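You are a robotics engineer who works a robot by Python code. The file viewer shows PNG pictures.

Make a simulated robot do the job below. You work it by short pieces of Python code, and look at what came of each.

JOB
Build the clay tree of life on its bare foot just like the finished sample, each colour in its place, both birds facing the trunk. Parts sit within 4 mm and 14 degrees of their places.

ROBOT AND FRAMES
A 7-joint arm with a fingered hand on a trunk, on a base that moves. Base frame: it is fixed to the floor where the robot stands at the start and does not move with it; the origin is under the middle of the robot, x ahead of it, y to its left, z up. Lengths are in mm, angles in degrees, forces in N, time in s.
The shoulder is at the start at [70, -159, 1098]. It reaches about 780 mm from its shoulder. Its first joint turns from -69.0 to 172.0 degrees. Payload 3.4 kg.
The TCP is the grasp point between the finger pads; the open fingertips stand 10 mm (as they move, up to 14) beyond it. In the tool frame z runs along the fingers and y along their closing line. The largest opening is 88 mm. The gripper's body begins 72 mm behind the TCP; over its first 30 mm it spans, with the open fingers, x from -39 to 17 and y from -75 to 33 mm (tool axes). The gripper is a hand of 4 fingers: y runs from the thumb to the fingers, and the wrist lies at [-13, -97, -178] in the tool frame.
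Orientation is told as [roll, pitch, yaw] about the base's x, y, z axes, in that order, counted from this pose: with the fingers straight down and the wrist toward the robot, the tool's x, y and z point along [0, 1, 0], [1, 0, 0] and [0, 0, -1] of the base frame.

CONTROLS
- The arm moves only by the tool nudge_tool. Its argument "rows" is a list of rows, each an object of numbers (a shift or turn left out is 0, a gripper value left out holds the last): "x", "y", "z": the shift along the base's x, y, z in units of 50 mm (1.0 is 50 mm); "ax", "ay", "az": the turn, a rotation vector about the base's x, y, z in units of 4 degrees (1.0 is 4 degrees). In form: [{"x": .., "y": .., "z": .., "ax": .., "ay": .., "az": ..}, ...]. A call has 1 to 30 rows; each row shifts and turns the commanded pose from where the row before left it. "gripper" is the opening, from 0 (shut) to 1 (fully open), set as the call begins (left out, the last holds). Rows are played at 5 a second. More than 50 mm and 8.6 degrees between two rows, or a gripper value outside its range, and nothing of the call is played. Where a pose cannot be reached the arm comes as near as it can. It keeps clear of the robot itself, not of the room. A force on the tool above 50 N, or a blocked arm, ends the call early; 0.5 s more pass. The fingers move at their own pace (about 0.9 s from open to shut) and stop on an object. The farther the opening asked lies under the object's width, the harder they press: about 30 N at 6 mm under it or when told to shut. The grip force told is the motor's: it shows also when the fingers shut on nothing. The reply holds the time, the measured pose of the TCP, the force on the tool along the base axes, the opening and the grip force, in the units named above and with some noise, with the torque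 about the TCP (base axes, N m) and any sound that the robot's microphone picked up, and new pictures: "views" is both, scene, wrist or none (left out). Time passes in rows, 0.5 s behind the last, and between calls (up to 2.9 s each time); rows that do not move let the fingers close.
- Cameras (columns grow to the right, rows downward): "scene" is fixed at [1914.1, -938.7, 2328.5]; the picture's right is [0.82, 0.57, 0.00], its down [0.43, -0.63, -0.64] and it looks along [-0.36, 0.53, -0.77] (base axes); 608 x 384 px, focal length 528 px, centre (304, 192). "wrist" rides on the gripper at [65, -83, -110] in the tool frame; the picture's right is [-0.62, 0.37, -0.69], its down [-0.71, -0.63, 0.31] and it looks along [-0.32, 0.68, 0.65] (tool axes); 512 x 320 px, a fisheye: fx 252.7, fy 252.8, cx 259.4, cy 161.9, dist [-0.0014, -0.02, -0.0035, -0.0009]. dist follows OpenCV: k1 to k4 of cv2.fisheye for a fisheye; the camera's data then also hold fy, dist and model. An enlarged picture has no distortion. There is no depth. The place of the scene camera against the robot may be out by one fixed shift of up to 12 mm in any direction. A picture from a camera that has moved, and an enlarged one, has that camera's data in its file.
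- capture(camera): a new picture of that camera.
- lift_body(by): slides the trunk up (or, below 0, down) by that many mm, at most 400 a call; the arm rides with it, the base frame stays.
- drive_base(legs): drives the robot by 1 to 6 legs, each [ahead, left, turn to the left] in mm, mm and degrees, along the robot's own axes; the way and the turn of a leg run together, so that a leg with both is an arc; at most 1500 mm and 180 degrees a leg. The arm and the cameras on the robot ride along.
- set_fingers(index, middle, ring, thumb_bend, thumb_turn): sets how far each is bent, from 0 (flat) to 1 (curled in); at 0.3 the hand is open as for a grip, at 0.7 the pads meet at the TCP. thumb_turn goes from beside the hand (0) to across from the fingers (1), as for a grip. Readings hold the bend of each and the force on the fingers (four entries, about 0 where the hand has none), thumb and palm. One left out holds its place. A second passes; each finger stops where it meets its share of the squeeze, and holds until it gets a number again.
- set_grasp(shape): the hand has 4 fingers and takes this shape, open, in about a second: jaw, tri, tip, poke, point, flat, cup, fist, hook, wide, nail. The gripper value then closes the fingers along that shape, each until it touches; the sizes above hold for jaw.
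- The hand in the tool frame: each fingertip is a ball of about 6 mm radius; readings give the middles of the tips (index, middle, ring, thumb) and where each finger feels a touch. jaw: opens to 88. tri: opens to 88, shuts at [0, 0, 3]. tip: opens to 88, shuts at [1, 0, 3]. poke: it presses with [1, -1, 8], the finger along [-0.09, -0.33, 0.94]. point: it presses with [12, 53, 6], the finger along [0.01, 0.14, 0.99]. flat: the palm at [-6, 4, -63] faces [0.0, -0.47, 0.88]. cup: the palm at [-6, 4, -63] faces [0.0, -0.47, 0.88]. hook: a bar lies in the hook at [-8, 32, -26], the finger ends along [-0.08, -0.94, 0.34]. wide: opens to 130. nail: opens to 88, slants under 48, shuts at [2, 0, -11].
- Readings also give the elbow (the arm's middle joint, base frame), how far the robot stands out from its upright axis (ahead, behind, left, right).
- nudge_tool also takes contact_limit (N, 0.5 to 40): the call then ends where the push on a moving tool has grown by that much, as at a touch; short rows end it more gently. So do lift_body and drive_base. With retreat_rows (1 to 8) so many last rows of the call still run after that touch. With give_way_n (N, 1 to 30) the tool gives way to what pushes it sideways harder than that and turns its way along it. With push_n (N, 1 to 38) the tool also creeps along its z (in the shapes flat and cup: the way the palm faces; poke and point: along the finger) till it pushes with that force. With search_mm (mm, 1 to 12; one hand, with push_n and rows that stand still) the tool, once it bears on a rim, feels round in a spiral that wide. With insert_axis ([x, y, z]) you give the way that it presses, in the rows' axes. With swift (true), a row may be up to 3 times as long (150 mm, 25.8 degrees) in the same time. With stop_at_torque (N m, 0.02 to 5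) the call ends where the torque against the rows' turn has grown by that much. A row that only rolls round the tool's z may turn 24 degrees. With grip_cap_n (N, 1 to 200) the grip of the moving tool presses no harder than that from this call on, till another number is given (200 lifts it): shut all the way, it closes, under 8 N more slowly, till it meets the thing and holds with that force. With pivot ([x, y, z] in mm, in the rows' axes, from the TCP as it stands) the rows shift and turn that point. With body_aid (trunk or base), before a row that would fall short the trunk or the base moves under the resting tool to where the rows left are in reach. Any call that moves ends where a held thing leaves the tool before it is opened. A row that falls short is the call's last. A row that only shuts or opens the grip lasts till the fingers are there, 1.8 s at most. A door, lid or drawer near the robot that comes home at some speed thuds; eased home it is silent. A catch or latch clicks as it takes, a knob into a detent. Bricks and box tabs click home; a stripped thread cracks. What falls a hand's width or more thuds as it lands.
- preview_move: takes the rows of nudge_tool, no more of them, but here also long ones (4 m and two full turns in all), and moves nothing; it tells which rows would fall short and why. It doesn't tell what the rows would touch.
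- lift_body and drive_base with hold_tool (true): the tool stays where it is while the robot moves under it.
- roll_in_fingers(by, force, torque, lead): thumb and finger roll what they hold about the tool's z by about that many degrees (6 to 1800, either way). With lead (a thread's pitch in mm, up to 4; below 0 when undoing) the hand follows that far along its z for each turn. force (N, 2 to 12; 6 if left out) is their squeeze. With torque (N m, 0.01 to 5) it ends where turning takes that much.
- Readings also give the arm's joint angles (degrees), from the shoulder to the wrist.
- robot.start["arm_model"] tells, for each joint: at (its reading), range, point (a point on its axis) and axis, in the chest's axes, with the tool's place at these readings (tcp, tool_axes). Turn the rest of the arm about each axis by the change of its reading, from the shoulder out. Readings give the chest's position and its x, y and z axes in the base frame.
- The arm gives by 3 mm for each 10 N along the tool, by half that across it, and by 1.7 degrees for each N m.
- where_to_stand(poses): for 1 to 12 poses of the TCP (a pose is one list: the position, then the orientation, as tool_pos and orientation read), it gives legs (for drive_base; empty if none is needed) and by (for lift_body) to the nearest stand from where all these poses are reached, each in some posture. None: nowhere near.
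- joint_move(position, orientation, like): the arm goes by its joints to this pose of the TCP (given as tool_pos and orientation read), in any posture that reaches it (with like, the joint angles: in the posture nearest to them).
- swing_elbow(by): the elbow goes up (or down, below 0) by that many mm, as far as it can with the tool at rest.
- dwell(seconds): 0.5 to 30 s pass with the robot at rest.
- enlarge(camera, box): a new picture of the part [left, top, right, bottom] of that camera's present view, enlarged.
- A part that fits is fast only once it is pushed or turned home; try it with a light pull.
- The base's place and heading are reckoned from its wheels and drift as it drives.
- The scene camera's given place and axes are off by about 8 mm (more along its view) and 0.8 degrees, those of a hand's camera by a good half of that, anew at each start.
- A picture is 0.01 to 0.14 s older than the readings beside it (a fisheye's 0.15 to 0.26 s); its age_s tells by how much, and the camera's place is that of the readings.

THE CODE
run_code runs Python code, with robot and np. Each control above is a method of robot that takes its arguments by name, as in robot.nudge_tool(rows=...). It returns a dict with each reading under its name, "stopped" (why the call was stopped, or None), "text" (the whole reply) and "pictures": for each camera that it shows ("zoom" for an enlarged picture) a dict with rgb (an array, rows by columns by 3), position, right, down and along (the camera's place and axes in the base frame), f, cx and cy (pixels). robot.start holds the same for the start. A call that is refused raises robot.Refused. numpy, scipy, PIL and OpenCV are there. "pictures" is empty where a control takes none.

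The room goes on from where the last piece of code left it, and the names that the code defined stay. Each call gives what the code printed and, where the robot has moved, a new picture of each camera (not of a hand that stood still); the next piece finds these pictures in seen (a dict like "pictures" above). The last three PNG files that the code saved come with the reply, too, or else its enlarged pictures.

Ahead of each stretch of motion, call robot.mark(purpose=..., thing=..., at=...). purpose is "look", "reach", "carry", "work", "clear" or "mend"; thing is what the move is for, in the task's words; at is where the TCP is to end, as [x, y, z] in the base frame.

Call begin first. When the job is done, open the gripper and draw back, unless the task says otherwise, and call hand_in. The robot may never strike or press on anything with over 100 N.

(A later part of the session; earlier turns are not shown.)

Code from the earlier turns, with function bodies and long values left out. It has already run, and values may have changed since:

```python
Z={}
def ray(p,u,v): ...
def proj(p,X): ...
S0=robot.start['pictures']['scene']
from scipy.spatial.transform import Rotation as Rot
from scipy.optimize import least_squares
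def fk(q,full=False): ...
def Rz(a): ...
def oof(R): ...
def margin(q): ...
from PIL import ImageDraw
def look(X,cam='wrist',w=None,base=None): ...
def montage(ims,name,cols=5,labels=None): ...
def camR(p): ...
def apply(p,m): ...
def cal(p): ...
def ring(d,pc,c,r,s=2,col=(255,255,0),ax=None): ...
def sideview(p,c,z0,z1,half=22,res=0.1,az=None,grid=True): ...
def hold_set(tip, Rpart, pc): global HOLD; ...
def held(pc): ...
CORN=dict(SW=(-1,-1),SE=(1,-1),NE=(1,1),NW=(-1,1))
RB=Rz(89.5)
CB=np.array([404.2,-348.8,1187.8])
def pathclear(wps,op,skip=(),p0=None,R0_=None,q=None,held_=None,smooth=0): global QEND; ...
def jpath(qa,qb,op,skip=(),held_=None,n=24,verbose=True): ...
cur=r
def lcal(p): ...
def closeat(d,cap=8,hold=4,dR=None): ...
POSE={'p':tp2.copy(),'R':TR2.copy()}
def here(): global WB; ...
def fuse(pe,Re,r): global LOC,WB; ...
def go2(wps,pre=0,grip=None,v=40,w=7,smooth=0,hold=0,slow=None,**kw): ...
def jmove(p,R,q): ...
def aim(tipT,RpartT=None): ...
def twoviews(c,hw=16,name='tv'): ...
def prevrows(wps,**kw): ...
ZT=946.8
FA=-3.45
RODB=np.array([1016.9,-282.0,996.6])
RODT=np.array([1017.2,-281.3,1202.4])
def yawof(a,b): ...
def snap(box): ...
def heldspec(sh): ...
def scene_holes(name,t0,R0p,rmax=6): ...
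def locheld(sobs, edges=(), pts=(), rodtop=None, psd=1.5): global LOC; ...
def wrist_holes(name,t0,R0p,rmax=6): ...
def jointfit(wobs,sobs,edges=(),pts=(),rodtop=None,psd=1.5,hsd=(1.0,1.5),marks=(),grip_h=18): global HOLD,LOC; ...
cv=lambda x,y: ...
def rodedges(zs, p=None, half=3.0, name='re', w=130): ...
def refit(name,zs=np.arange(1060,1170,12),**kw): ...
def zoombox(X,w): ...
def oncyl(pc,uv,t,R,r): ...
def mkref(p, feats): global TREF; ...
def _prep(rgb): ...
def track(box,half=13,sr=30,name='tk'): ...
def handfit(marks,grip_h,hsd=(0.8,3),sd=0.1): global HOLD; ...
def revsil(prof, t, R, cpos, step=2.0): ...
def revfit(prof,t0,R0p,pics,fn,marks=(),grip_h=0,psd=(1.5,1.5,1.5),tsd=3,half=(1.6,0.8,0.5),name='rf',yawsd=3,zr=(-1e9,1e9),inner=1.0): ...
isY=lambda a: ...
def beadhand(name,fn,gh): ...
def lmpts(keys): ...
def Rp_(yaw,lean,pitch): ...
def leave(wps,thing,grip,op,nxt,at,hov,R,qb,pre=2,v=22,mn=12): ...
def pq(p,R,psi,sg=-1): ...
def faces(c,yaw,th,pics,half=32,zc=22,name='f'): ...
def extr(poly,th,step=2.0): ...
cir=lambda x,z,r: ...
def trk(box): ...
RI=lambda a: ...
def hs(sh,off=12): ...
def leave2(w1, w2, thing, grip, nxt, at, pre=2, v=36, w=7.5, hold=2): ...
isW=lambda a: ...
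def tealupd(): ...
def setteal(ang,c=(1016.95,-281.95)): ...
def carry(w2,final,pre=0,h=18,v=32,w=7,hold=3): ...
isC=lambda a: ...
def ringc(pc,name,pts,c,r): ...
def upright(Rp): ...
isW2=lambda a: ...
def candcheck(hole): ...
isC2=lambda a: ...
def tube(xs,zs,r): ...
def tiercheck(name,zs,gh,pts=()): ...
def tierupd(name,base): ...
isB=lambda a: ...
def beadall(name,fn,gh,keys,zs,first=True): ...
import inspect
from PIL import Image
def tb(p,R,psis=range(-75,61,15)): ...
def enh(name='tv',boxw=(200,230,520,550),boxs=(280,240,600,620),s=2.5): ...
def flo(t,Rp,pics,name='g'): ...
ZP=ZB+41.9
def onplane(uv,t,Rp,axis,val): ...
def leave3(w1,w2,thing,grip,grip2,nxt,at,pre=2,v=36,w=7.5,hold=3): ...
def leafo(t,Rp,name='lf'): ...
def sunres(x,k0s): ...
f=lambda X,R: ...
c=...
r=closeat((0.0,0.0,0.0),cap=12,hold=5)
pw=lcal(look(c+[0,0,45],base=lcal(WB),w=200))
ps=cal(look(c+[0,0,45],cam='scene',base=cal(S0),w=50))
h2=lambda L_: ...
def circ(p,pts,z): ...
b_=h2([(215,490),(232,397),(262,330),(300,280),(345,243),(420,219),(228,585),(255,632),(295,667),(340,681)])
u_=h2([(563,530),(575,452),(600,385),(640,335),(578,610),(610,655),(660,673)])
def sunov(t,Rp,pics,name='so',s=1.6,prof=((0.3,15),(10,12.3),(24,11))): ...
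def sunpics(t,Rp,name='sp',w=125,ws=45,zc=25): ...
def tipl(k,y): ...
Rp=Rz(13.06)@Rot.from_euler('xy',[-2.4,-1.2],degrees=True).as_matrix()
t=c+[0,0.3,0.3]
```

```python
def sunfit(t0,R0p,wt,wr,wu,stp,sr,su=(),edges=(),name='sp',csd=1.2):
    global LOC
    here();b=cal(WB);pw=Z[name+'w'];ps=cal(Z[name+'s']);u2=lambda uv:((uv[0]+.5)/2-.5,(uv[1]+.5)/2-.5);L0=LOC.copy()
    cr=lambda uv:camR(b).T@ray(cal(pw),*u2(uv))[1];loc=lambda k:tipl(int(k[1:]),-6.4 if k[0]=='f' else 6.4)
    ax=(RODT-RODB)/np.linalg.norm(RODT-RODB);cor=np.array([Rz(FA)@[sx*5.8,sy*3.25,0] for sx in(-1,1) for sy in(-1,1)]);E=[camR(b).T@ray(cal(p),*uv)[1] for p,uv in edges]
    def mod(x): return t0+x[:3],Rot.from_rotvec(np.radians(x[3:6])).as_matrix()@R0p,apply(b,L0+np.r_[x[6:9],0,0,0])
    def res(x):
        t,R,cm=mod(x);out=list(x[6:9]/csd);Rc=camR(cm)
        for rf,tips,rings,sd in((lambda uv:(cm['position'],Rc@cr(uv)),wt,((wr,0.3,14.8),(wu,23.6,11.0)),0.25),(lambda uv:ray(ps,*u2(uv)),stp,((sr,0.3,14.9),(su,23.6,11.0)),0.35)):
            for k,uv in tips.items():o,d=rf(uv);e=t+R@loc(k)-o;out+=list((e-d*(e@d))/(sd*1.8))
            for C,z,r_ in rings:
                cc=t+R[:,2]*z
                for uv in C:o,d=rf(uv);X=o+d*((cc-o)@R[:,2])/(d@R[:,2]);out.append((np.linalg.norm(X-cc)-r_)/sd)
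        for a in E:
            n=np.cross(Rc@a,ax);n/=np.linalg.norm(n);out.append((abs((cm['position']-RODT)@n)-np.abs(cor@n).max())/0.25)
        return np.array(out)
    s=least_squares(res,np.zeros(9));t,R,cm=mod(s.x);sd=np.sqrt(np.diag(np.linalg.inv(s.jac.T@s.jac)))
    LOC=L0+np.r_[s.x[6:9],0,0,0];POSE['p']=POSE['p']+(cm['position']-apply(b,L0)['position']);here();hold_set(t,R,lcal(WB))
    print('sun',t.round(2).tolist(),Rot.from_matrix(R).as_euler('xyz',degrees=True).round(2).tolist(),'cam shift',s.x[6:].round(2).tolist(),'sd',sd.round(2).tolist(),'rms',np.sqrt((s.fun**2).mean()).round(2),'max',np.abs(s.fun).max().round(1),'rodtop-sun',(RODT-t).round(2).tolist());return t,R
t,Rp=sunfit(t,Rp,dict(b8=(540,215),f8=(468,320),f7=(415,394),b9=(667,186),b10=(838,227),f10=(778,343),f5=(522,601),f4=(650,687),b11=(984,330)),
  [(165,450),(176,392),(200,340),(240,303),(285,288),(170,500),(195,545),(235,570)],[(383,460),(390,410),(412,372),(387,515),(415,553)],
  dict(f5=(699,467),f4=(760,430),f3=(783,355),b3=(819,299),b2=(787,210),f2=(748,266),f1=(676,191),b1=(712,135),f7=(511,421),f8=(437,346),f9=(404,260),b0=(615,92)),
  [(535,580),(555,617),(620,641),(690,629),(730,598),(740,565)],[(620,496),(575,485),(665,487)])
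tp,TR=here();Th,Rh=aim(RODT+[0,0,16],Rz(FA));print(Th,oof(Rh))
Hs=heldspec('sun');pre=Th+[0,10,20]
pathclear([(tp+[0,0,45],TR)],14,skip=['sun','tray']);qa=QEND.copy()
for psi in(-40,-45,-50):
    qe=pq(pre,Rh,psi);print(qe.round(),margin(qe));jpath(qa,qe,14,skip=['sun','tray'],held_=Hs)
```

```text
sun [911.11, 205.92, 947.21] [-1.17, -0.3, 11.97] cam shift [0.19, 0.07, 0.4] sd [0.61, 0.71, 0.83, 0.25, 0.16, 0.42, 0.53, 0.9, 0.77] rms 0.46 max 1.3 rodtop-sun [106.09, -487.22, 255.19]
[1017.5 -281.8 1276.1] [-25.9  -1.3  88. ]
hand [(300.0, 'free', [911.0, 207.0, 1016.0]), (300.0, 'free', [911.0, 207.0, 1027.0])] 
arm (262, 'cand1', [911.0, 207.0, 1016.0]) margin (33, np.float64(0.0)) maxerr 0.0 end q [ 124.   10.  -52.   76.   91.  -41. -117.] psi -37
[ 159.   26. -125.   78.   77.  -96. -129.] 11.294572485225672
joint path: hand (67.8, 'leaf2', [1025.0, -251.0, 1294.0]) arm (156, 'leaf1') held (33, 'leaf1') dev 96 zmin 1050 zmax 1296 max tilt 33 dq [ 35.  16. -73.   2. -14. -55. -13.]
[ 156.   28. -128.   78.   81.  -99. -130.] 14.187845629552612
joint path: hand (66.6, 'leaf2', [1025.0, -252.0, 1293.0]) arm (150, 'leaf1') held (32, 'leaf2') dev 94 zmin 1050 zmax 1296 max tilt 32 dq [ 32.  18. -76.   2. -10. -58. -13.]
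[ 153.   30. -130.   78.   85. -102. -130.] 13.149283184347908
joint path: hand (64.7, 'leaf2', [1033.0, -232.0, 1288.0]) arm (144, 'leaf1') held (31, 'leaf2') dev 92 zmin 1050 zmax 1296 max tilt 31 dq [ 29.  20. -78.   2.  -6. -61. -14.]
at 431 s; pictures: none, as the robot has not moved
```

```python
for gap in(16,20,26):
    Th,Rh=aim(RODT+[0,0,gap],Rz(FA));qe=pq(Th,Rh,-45);jpath(qa,qe,14,skip=['sun','tray'],held_=Hs,n=80)
    print([ (RB@fk(qa+(qe-qa)*a)[0]+CB-Th).round().tolist() for a in(0.7,0.8,0.9,0.95)])
```

```text
joint path: hand (48.1, 'leaf2', [1031.0, -247.0, 1271.0]) arm (134, 'leaf1') held (12, 'foot') dev 94 zmin 1050 zmax 1276 max tilt 32 dq [ 32.  19. -76.   6.  -9. -57. -17.]
[[36.0, 150.0, -28.0], [29.0, 97.0, -15.0], [17.0, 47.0, -6.0], [9.0, 23.0, -3.0]]
joint path: hand (50.9, 'leaf2', [1031.0, -246.0, 1275.0]) arm (137, 'leaf1') held (16, 'foot') dev 95 zmin 1050 zmax 1280 max tilt 32 dq [ 32.  19. -76.   5.  -9. -57. -17.]
[[36.0, 150.0, -28.0], [30.0, 97.0, -16.0], [17.0, 47.0, -6.0], [9.0, 23.0, -3.0]]
joint path: hand (55.3, 'leaf2', [1031.0, -246.0, 1281.0]) arm (142, 'leaf1') held (22, 'foot') dev 96 zmin 1050 zmax 1286 max tilt 32 dq [ 32.  19. -77.   4.  -9. -58. -16.]
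[[36.0, 151.0, -29.0], [30.0, 98.0, -16.0], [18.0, 47.0, -7.0], [9.0, 23.0, -3.0]]
at 431 s; pictures: none, as the robot has not moved
```

```python
Th,Rh=aim(RODT+[0,0,20],Rz(FA));qe=pq(Th,Rh,-45)
robot.mark(purpose='carry',thing='sun',at=(Th-[0,0,39]).round(1).tolist())
tp,TR=here();r=go2([(tp+[0,0,12],TR),(tp+[0,0,45],TR)],v=16)
print(r['finger forces'],r['opening'])
if not r['stopped'] and r['opening']>5:
    cl,dev=jpath(np.array(r['joint angles']),qe,14,skip=['sun','tray'],held_=Hs,n=60)
    r=jmove(Th,Rh,qe);print(r['finger forces'],r['touch'])
    t,Rp=held(lcal(WB));print(t);sunpics(t,Rp,zc=18,w=150,ws=50)
```

```text
stop: None | t 432.1 pos [910.1, 205.7, 1050.0] ori [-26.2, -0.1, 103.3] F [0.3, 0.3, -0.9] open 8.7 grip 12.1
   q [124.5, 9.8, -51.6, 76.7, 90.4, -40.7, -116.9] elbow [634.8, -49.6, 1325.5] base [404.1, -348.1, 89.5] chest [405.0, -347.7, 1186.5]
   pose [910.61, 206.11, 1049.8] aim-read [0.9, 1.2, 0.2] [0.0, 0.0, 0.1] psi -36 meanF None
[5.2, 6.1, 0.0, 0.0, 11.3, 0.1] 8.7
joint path: hand (50.9, 'leaf2', [1030.0, -251.0, 1276.0]) arm (137, 'leaf1') held (16, 'foot') dev 94 zmin 1053 zmax 1280 max tilt 32 dq [ 31.  19. -76.   4.  -9. -58. -16.]
stop: None | t 435.4 pos [1017.3, -283.0, 1281.0] ori [-25.7, -1.1, 87.9] F [0.7, -0.2, -1.2] open 9.1 grip 11.8
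   q [159.2, 25.7, -124.9, 81.0, 76.3, -94.4, -132.2] elbow [706.1, -212.6, 1420.9] base [404.1, -348.1, 89.5] chest [405.4, -347.4, 1187.6]
   pose [1017.56, -281.97, 1280.4] aim-read [-0.1, 0.5, -0.7] [0.2, -0.2, 0.1] psi -39 meanF None
[5.3, 5.8, 0.0, 0.0, 11.3, 0.0] [[8.1, 6.8, 3.1], [-5.8, 7.8, 2.9], None, [1.2, -6.9, 2.7]]
[1017.  -281.8 1222.7]
at 435 s; pictures: scene, wrist, spw.png, sps.png
```

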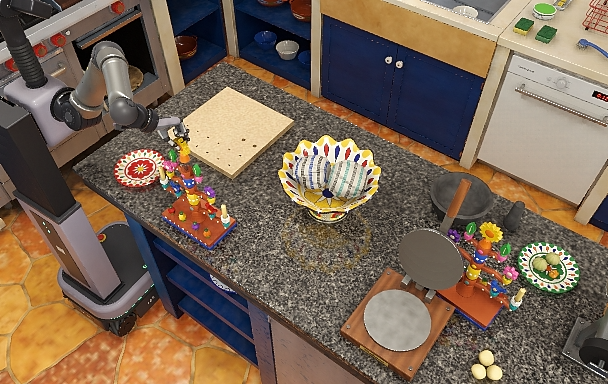

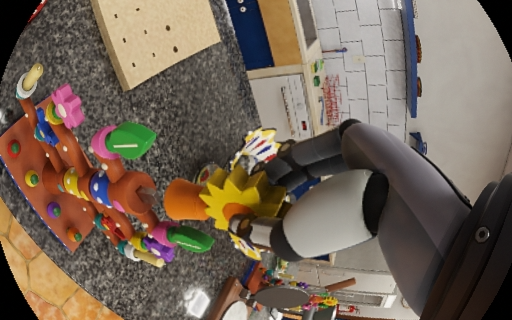

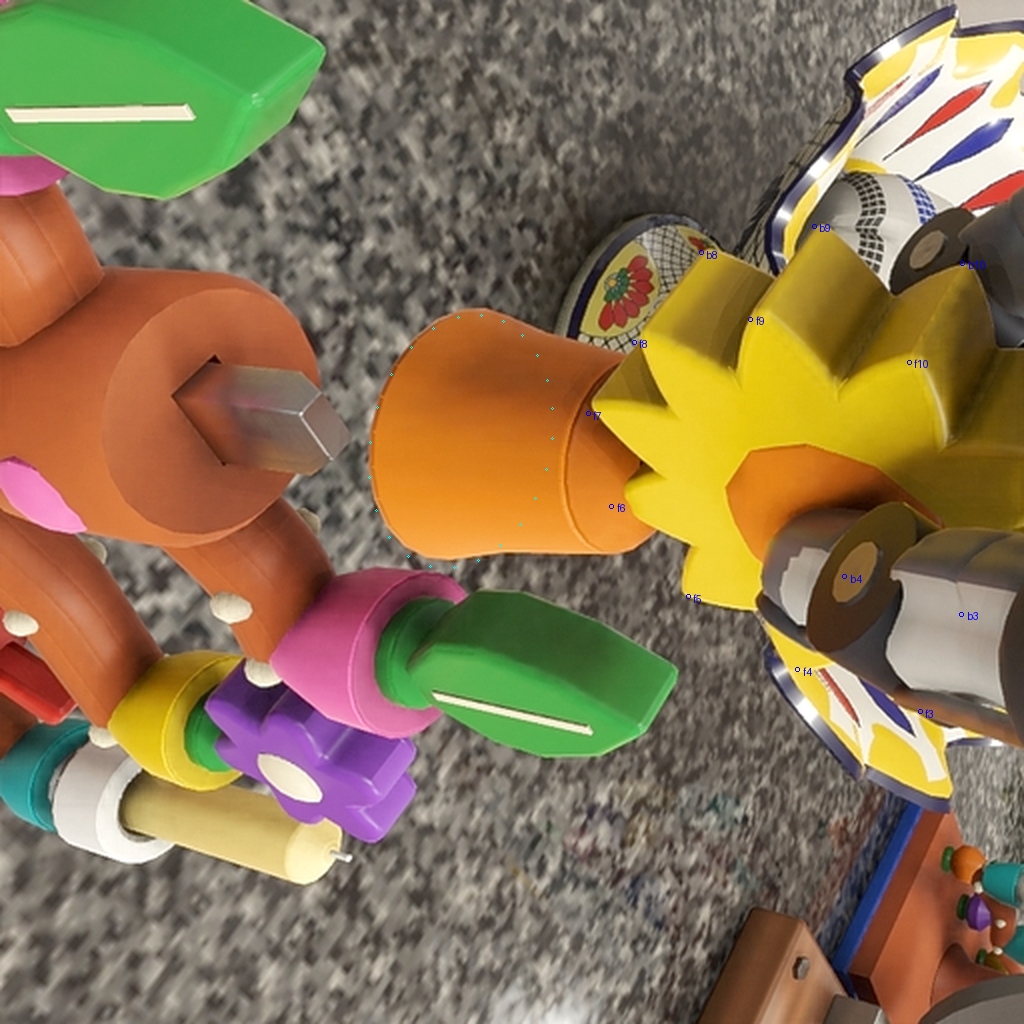

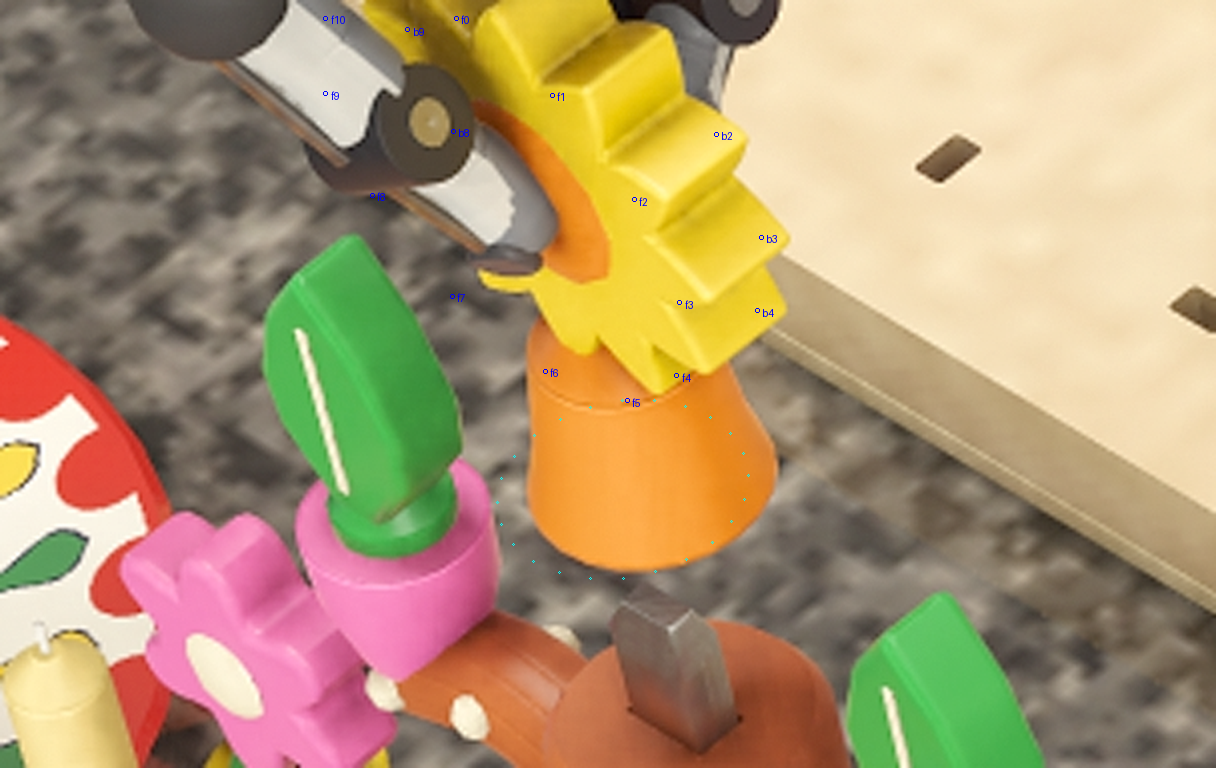

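```python
def rodpt(k): 
    s_=CORN[k[1:]];return RODT+Rz(FA)@[s_[0]*3.9,s_[1]*2.3,0] if k[0]=='t' else np.array([1017.13,-281.37,ZP+30])+Rz(FA)@[s_[0]*6.4,s_[1]*3.9,0]
_s=inspect.getsource(sunfit).replace("edges=(),name='sp',csd=1.2)","edges=(),name='sp',csd=1.2,wp={},sp={})").replace("        for a in E:","        for k,uv in wp.items():d=Rc@cr(uv);e=rodpt(k)-cm['position'];out+=list((e-d*(e@d))/0.35)\n        for a in E:").replace("    def mod(x):","    if sp:\n        e=np.array([np.array(u2(uv))-proj(ps,rodpt(k)) for k,uv in sp.items()]);print('scene px',e.round(1).tolist());e=e.mean(0);ps=dict(ps);ps['cx']+=e[0];ps['cy']+=e[1]\n    def mod(x):")
exec(_s)
t,Rp=sunfit(t,Rp,dict(b8=(706,251),f8=(640,342),f7=(593,404),b9=(824,229),b10=(972,266),f10=(915,368),f5=(683,594)),
  [(371,450),(378,395),(398,358),(432,323),(472,308),(376,500),(398,540),(435,558)],[(560,460),(567,412),(588,378),(563,510),(590,546)],
  dict(f5=(657,395),f4=(705,373),f3=(707,303),b3=(790,239),b4=(788,310),b2=(748,140),f2=(664,200),f1=(587,92),b1=(668,25),f7=(478,277)),
  [(528,490),(548,538),(600,566),(645,571),(700,560),(755,520),(777,470)],[(620,409),(565,395),(670,399)],
  wp=dict(tSW=(300,413),tNW=(322,395),tNE=(349,433),tSE=(332,460),hSW=(173,397),hNW=(215,356),hSE=(222,464)),
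  sp=dict(tSE=(668,630),tNE=(692,610),hSW=(628,708),hSE=(700,752),hNE=(742,719)),csd=2.5)
sunpics(t,Rp,zc=18,w=150,ws=50)
```

```text
scene px [[0.5, -0.0], [-0.9, 1.1], [1.8, -0.7], [0.3, -1.5], [-1.3, 0.9]]
sun [1018.65, -278.62, 1222.72] [0.05, 1.38, -4.58] cam shift [2.15, 0.11, 1.91] sd [0.14, 0.16, 0.16, 0.24, 0.2, 0.47, 0.31, 0.14, 0.67] rms 0.81 max 3.4 rodtop-sun [-1.45, -2.68, -20.32]
at 435 s; pictures: spw.png, sps.png
```

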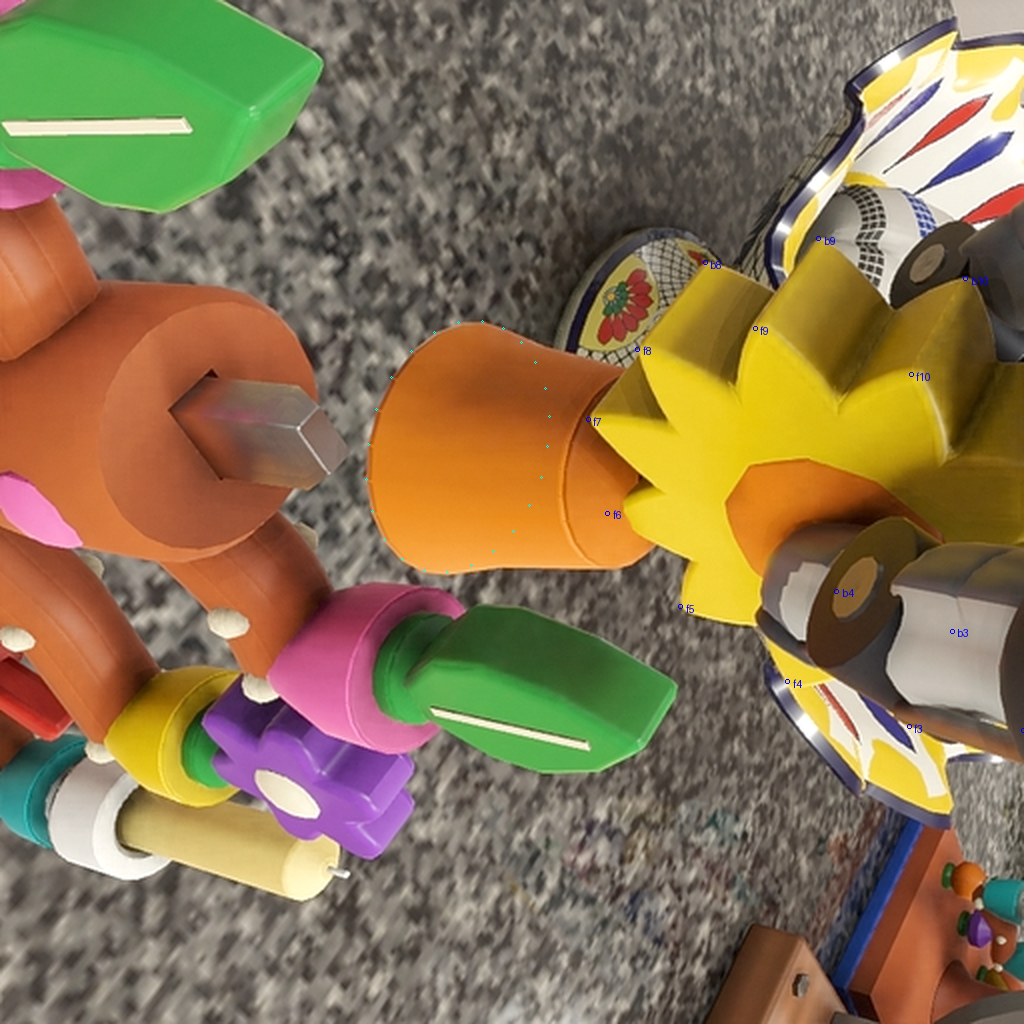

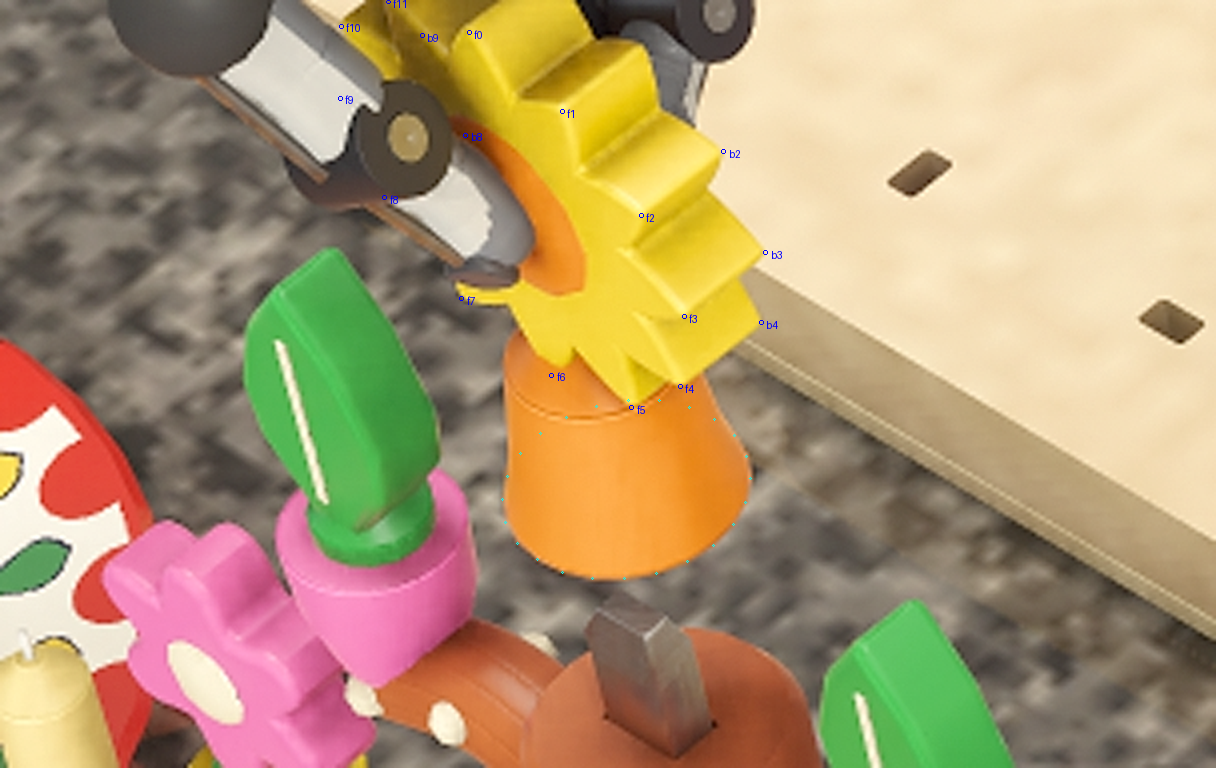

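```python
Th,Rh=aim(RODT+[0,0,3.8],Rz(FA));print(Th-here()[0])
pathclear([(Th,Rh),(Th-[0,0,24],Rh)],14,skip=['sun'])
if prevrows([(Th,Rh),(Th-[0,0,24],Rh)],v=8):
    r=go2([(Th,Rh)],v=5,hold=3)
    t,Rp=held(lcal(WB));print(t);sunpics(t,Rp,zc=14,w=130,ws=45)
```

```text
[ -2.8  -2.5 -16.5]
hand [(26.4, 'foot', [1017.0, -283.0, 1241.0]), (39.7, 'foot', [1017.0, -283.0, 1255.0])] 
arm (148, 'leaf1', [1017.0, -283.0, 1241.0]) margin (11, np.float64(0.0)) maxerr 0.0 end q [ 158.   27. -122.   88.   78.  -90. -140.] psi -37
7 rows: every row is in reach
stop: None | t 437.0 pos [1015.0, -282.7, 1264.3] ori [-26.9, -1.2, 89.1] F [-0.4, -0.2, -0.9] open 9.7 grip 11.7
   q [159.2, 25.1, -123.8, 85.2, 76.3, -92.7, -136.9] elbow [706.5, -212.3, 1422.0] base [404.1, -348.1, 89.5] chest [405.3, -347.5, 1187.6]
   pose [1015.96, -282.91, 1264.55] aim-read [1.3, 0.8, 0.9] [-0.2, -0.3, 0.0] psi -37 meanF [-0.12, -0.4, -0.87]
[1016.5 -281.3 1205.8]
at 437 s; pictures: scene, wrist, spw.png, sps.png
```

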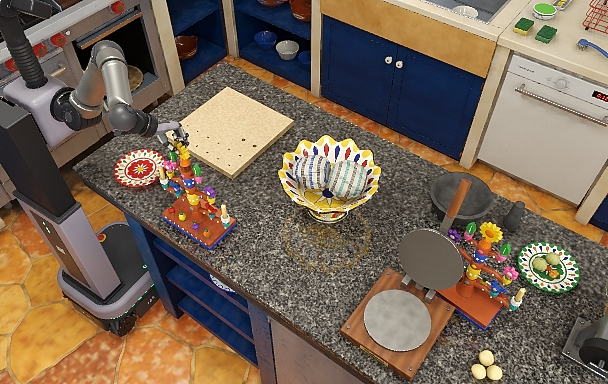

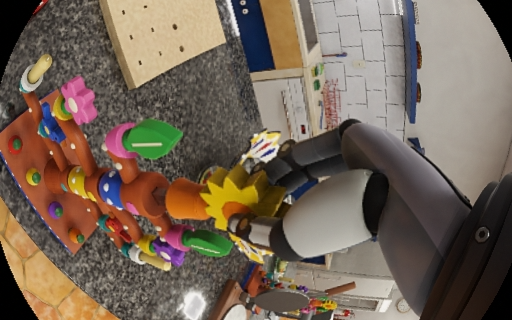

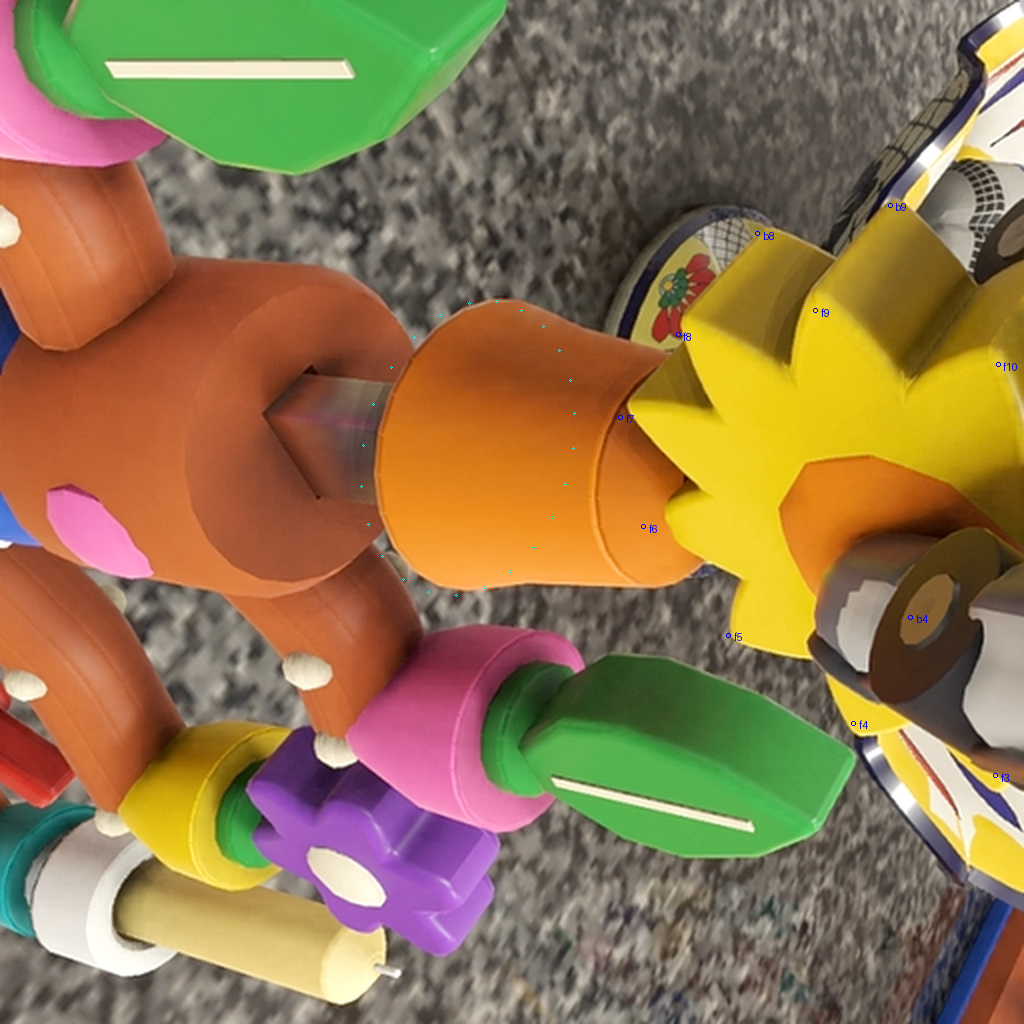

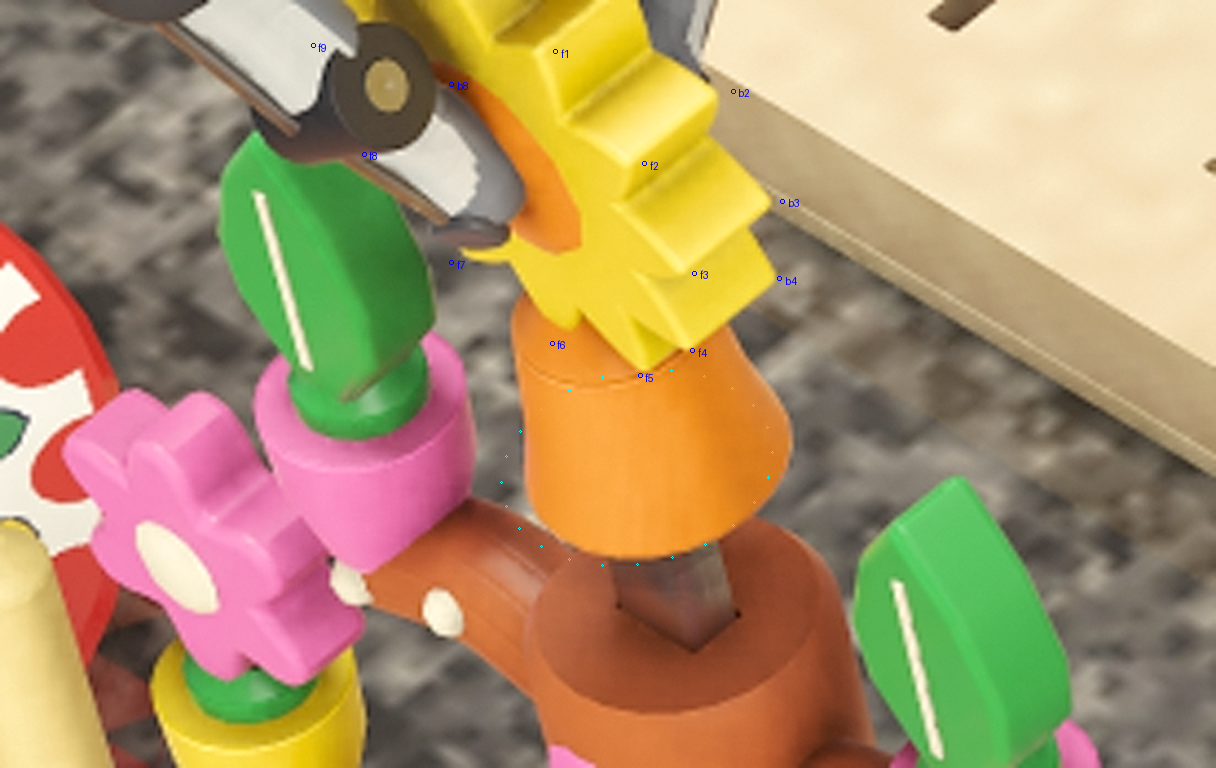

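```python
t,Rp=sunfit(t,Rp,dict(b8=(765,227),f8=(686,331),f7=(629,405),b9=(900,200),f5=(733,640)),
  [(376,470),(385,410),(410,358),(450,318),(500,299),(382,525),(408,567),(450,588)],[(590,490),(597,432),(622,385),(592,535),(620,574)],
  dict(f5=(648,370),f4=(688,350),f3=(682,274),b3=(771,203),b4=(775,277),b2=(718,98),f2=(628,166),f1=(540,55),f7=(461,252)),
  [(524,470),(545,522),(600,553),(650,558),(710,543),(765,505),(792,445)],[(605,385),(555,372),(660,374)],
  wp=dict(hSW=(263,414),hNW=(313,366),hSE=(318,499)),
  sp=dict(hSW=(615,607),hSE=(694,652),hNE=(742,614)),csd=1.5)
sunpics(t,Rp,zc=14,w=130,ws=45);print(cur['fingertips'],cur['touch'],cur['finger forces'])
```

```text
scene px [[1.3, 0.5], [-0.1, -1.8], [-0.7, -0.2]]
sun [1017.68, -279.09, 1205.98] [2.45, -0.93, -6.81] cam shift [0.42, -0.39, 0.12] sd [0.17, 0.19, 0.19, 0.28, 0.22, 0.52, 0.34, 0.19, 0.74] rms 0.74 max 3.5 rodtop-sun [-0.48, -2.21, -3.58]
[[6.5, 10.6, 3.5], [-7.5, 10.0, 3.4], [-21.0, -3.2, -55.8], [1.7, -10.0, 2.9]] [[7.8, 8.3, 3.1], [-6.8, 6.1, 3.0], None, [1.9, -7.0, 3.2]] [5.7, 5.8, 0.0, 0.1, 11.4, 0.1]
at 437 s; pictures: spw.png, sps.png
```

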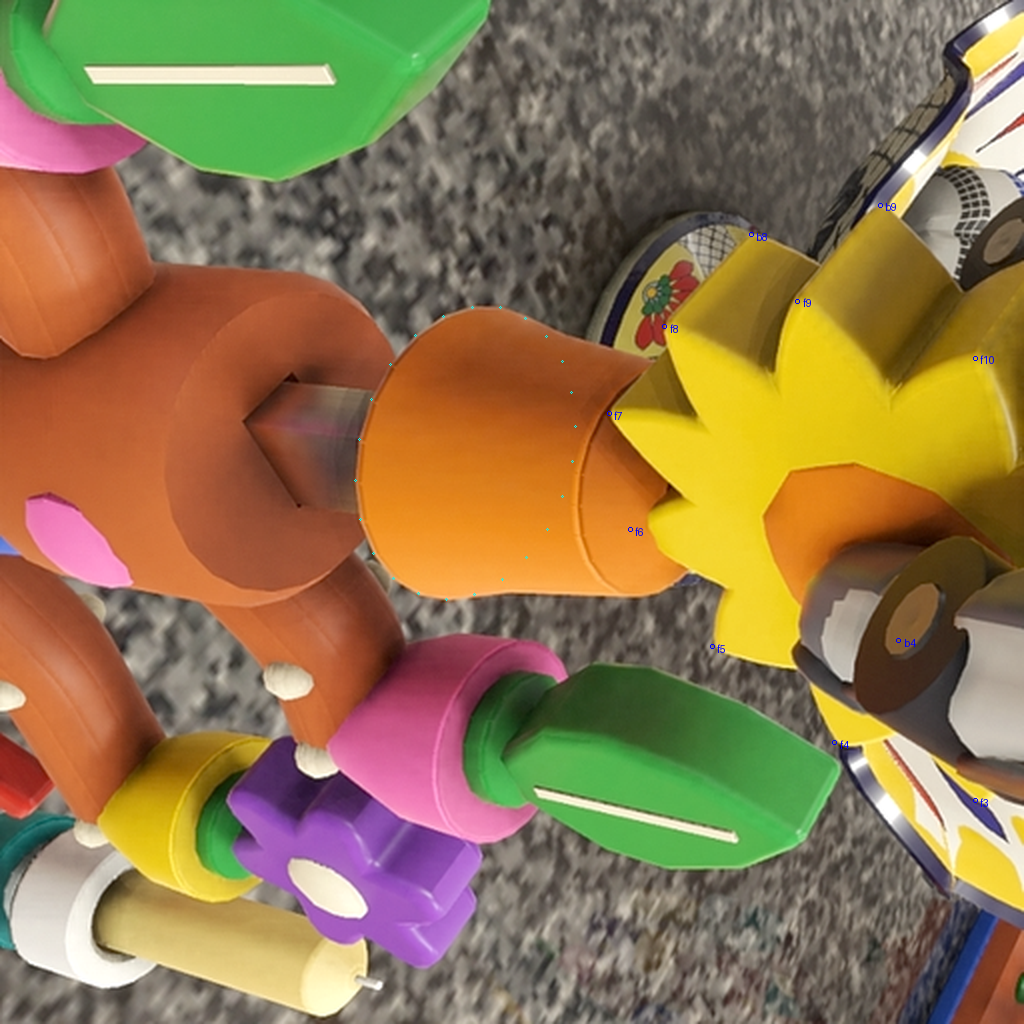

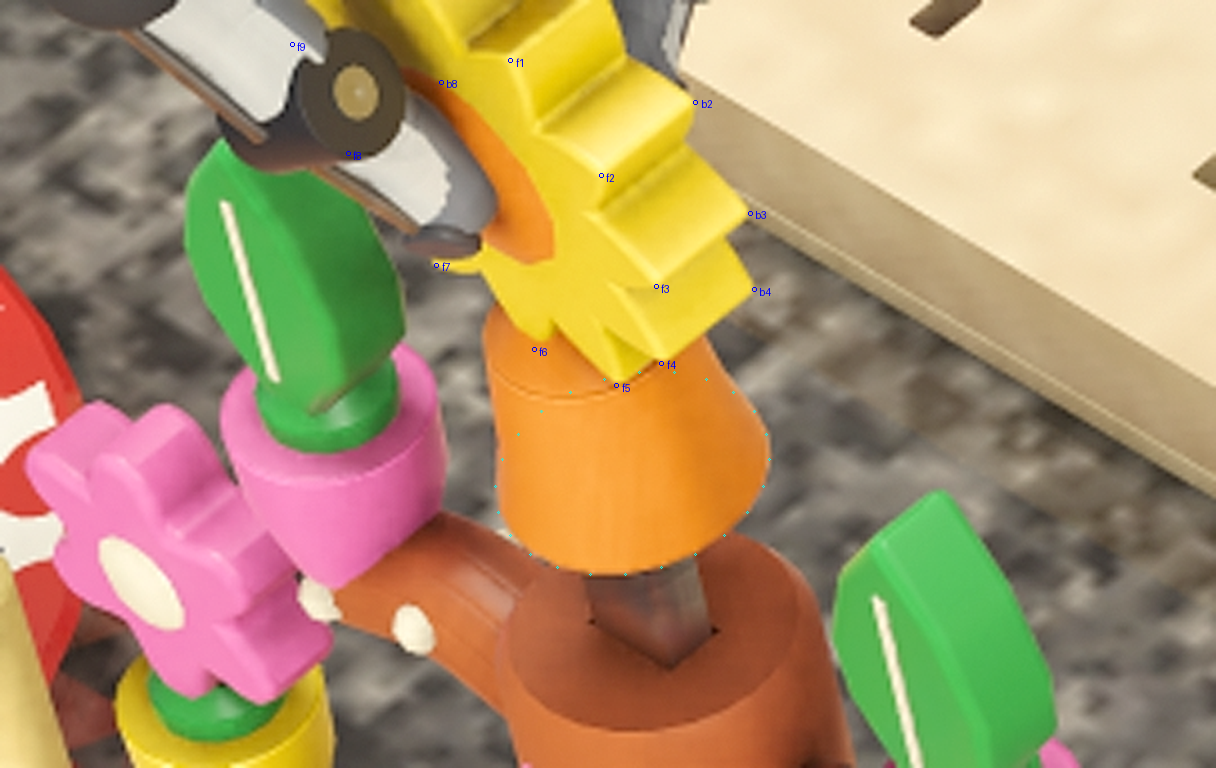

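```python
Th,Rh=aim(RODT+[0,0,2.6],Rz(FA));print(Th-here()[0])
r=go2([(Th,Rh)],v=3,w=2,hold=3)
t,Rp=held(lcal(WB));print(t,r['fingertips'],r['finger forces']);sunpics(t,Rp,zc=14,w=130,ws=45)
```

```text
[ 0.8  0.2 -0.9]
stop: None | t 438.5 pos [1015.5, -283.4, 1262.0] ori [-26.0, 1.0, 92.3] F [-0.3, 0.7, -0.8] open 9.1 grip 12.0
   q [159.8, 26.3, -123.6, 82.1, 74.0, -94.4, -138.0] elbow [708.5, -213.0, 1420.6] base [404.1, -348.1, 89.5] chest [405.3, -347.5, 1187.6]
   pose [1016.4, -282.86, 1263.25] aim-read [0.6, 1.3, 1.7] [-0.2, 0.1, 0.1] psi -37 meanF [0.35, -0.04, -0.81]
[1017.2 -281.7 1204.3] [[6.5, 10.6, 3.5], [-7.5, 10.0, 3.4], [-21.0, -3.2, -55.8], [1.2, -10.7, 3.4]] [5.5, 6.0, 0.1, 0.0, 11.5, 0.0]
at 439 s; pictures: scene, wrist, spw.png, sps.png
```

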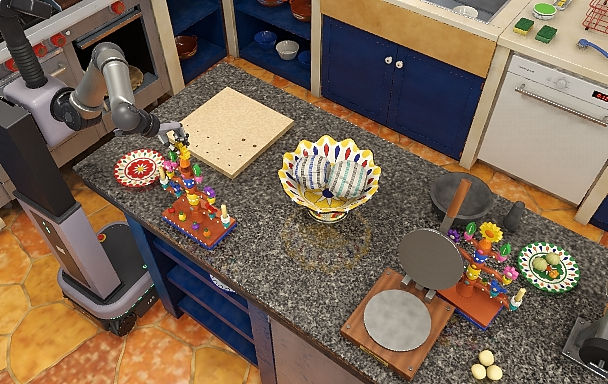

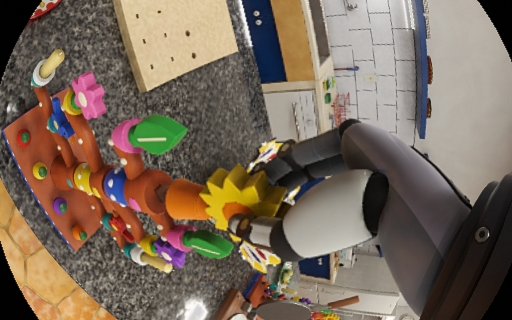

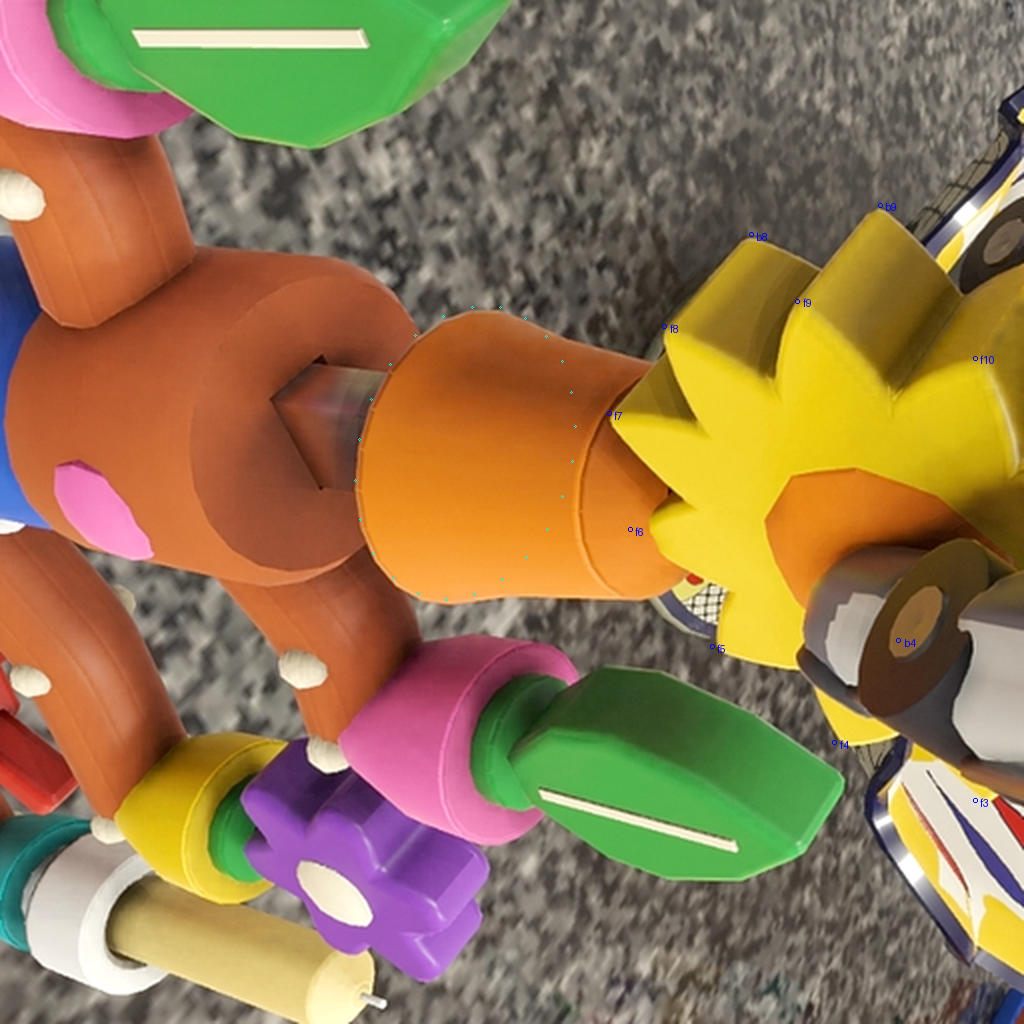

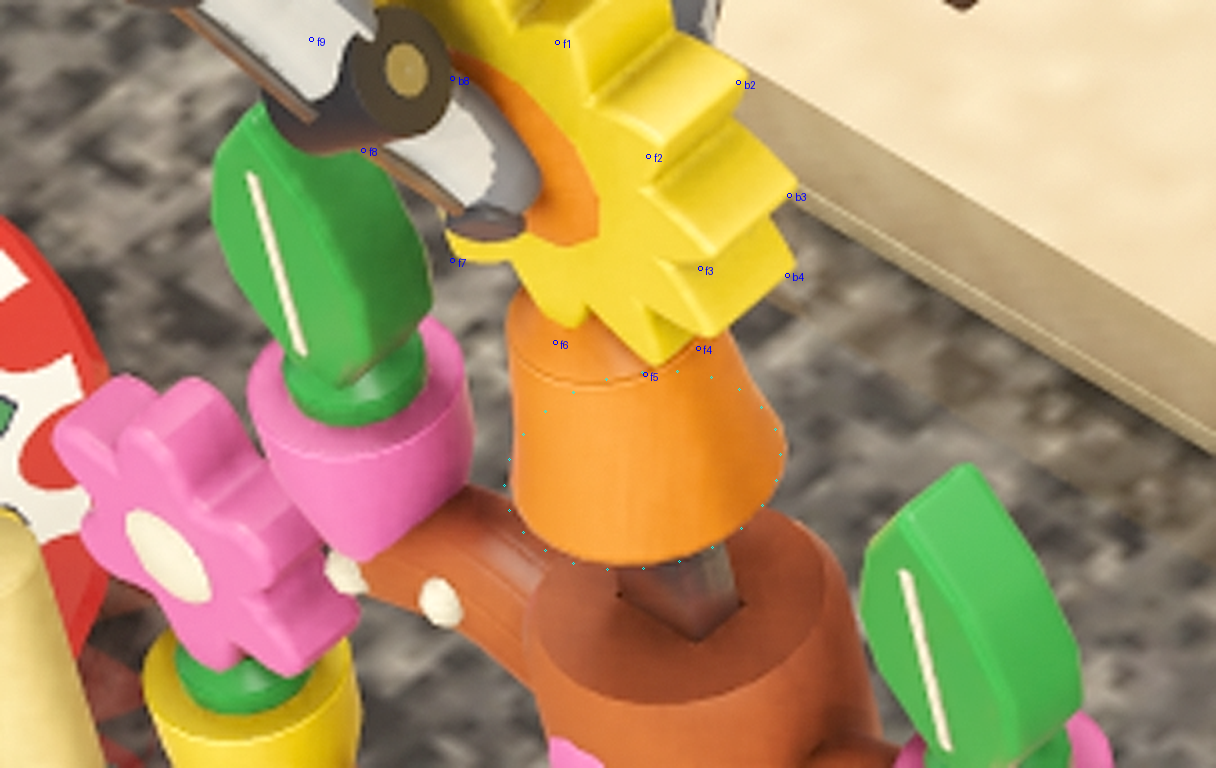

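```python
t,Rp=sunfit(t,Rp,dict(b8=(755,238),f8=(667,333),f7=(613,420),b9=(882,209),f5=(717,651)),
  [(357,480),(366,420),(391,368),(432,329),(482,310),(363,537),(389,579),(431,602)],[(575,502),(581,445),(605,397),(577,547),(605,586)],
  dict(f5=(658,365),f4=(710,339),f3=(712,255),b3=(798,183),b4=(797,262),b2=(747,75),f2=(660,147),f1=(568,30),f7=(450,250)),
  [(510,480),(532,527),(585,558),(640,566),(700,552),(758,513),(787,452)],[(600,384),(550,372),(655,373)],
  wp=dict(hSW=(272,400),hNW=(323,355),hSE=(321,489)),
  sp=dict(hSW=(617,595),hSE=(697,641),hNE=(746,604)),csd=1.5)
sunpics(t,Rp,zc=14,w=130,ws=45)
```

```text
scene px [[2.2, -1.0], [0.6, -3.3], [-0.1, -0.7]]
sun [1017.95, -281.76, 1205.08] [-0.45, -0.39, -2.91] cam shift [0.87, 0.28, 0.39] sd [0.17, 0.19, 0.2, 0.29, 0.22, 0.52, 0.33, 0.19, 0.75] rms 0.65 max 2.5 rodtop-sun [-0.75, 0.46, -2.68]
at 439 s; pictures: spw.png, sps.png
```

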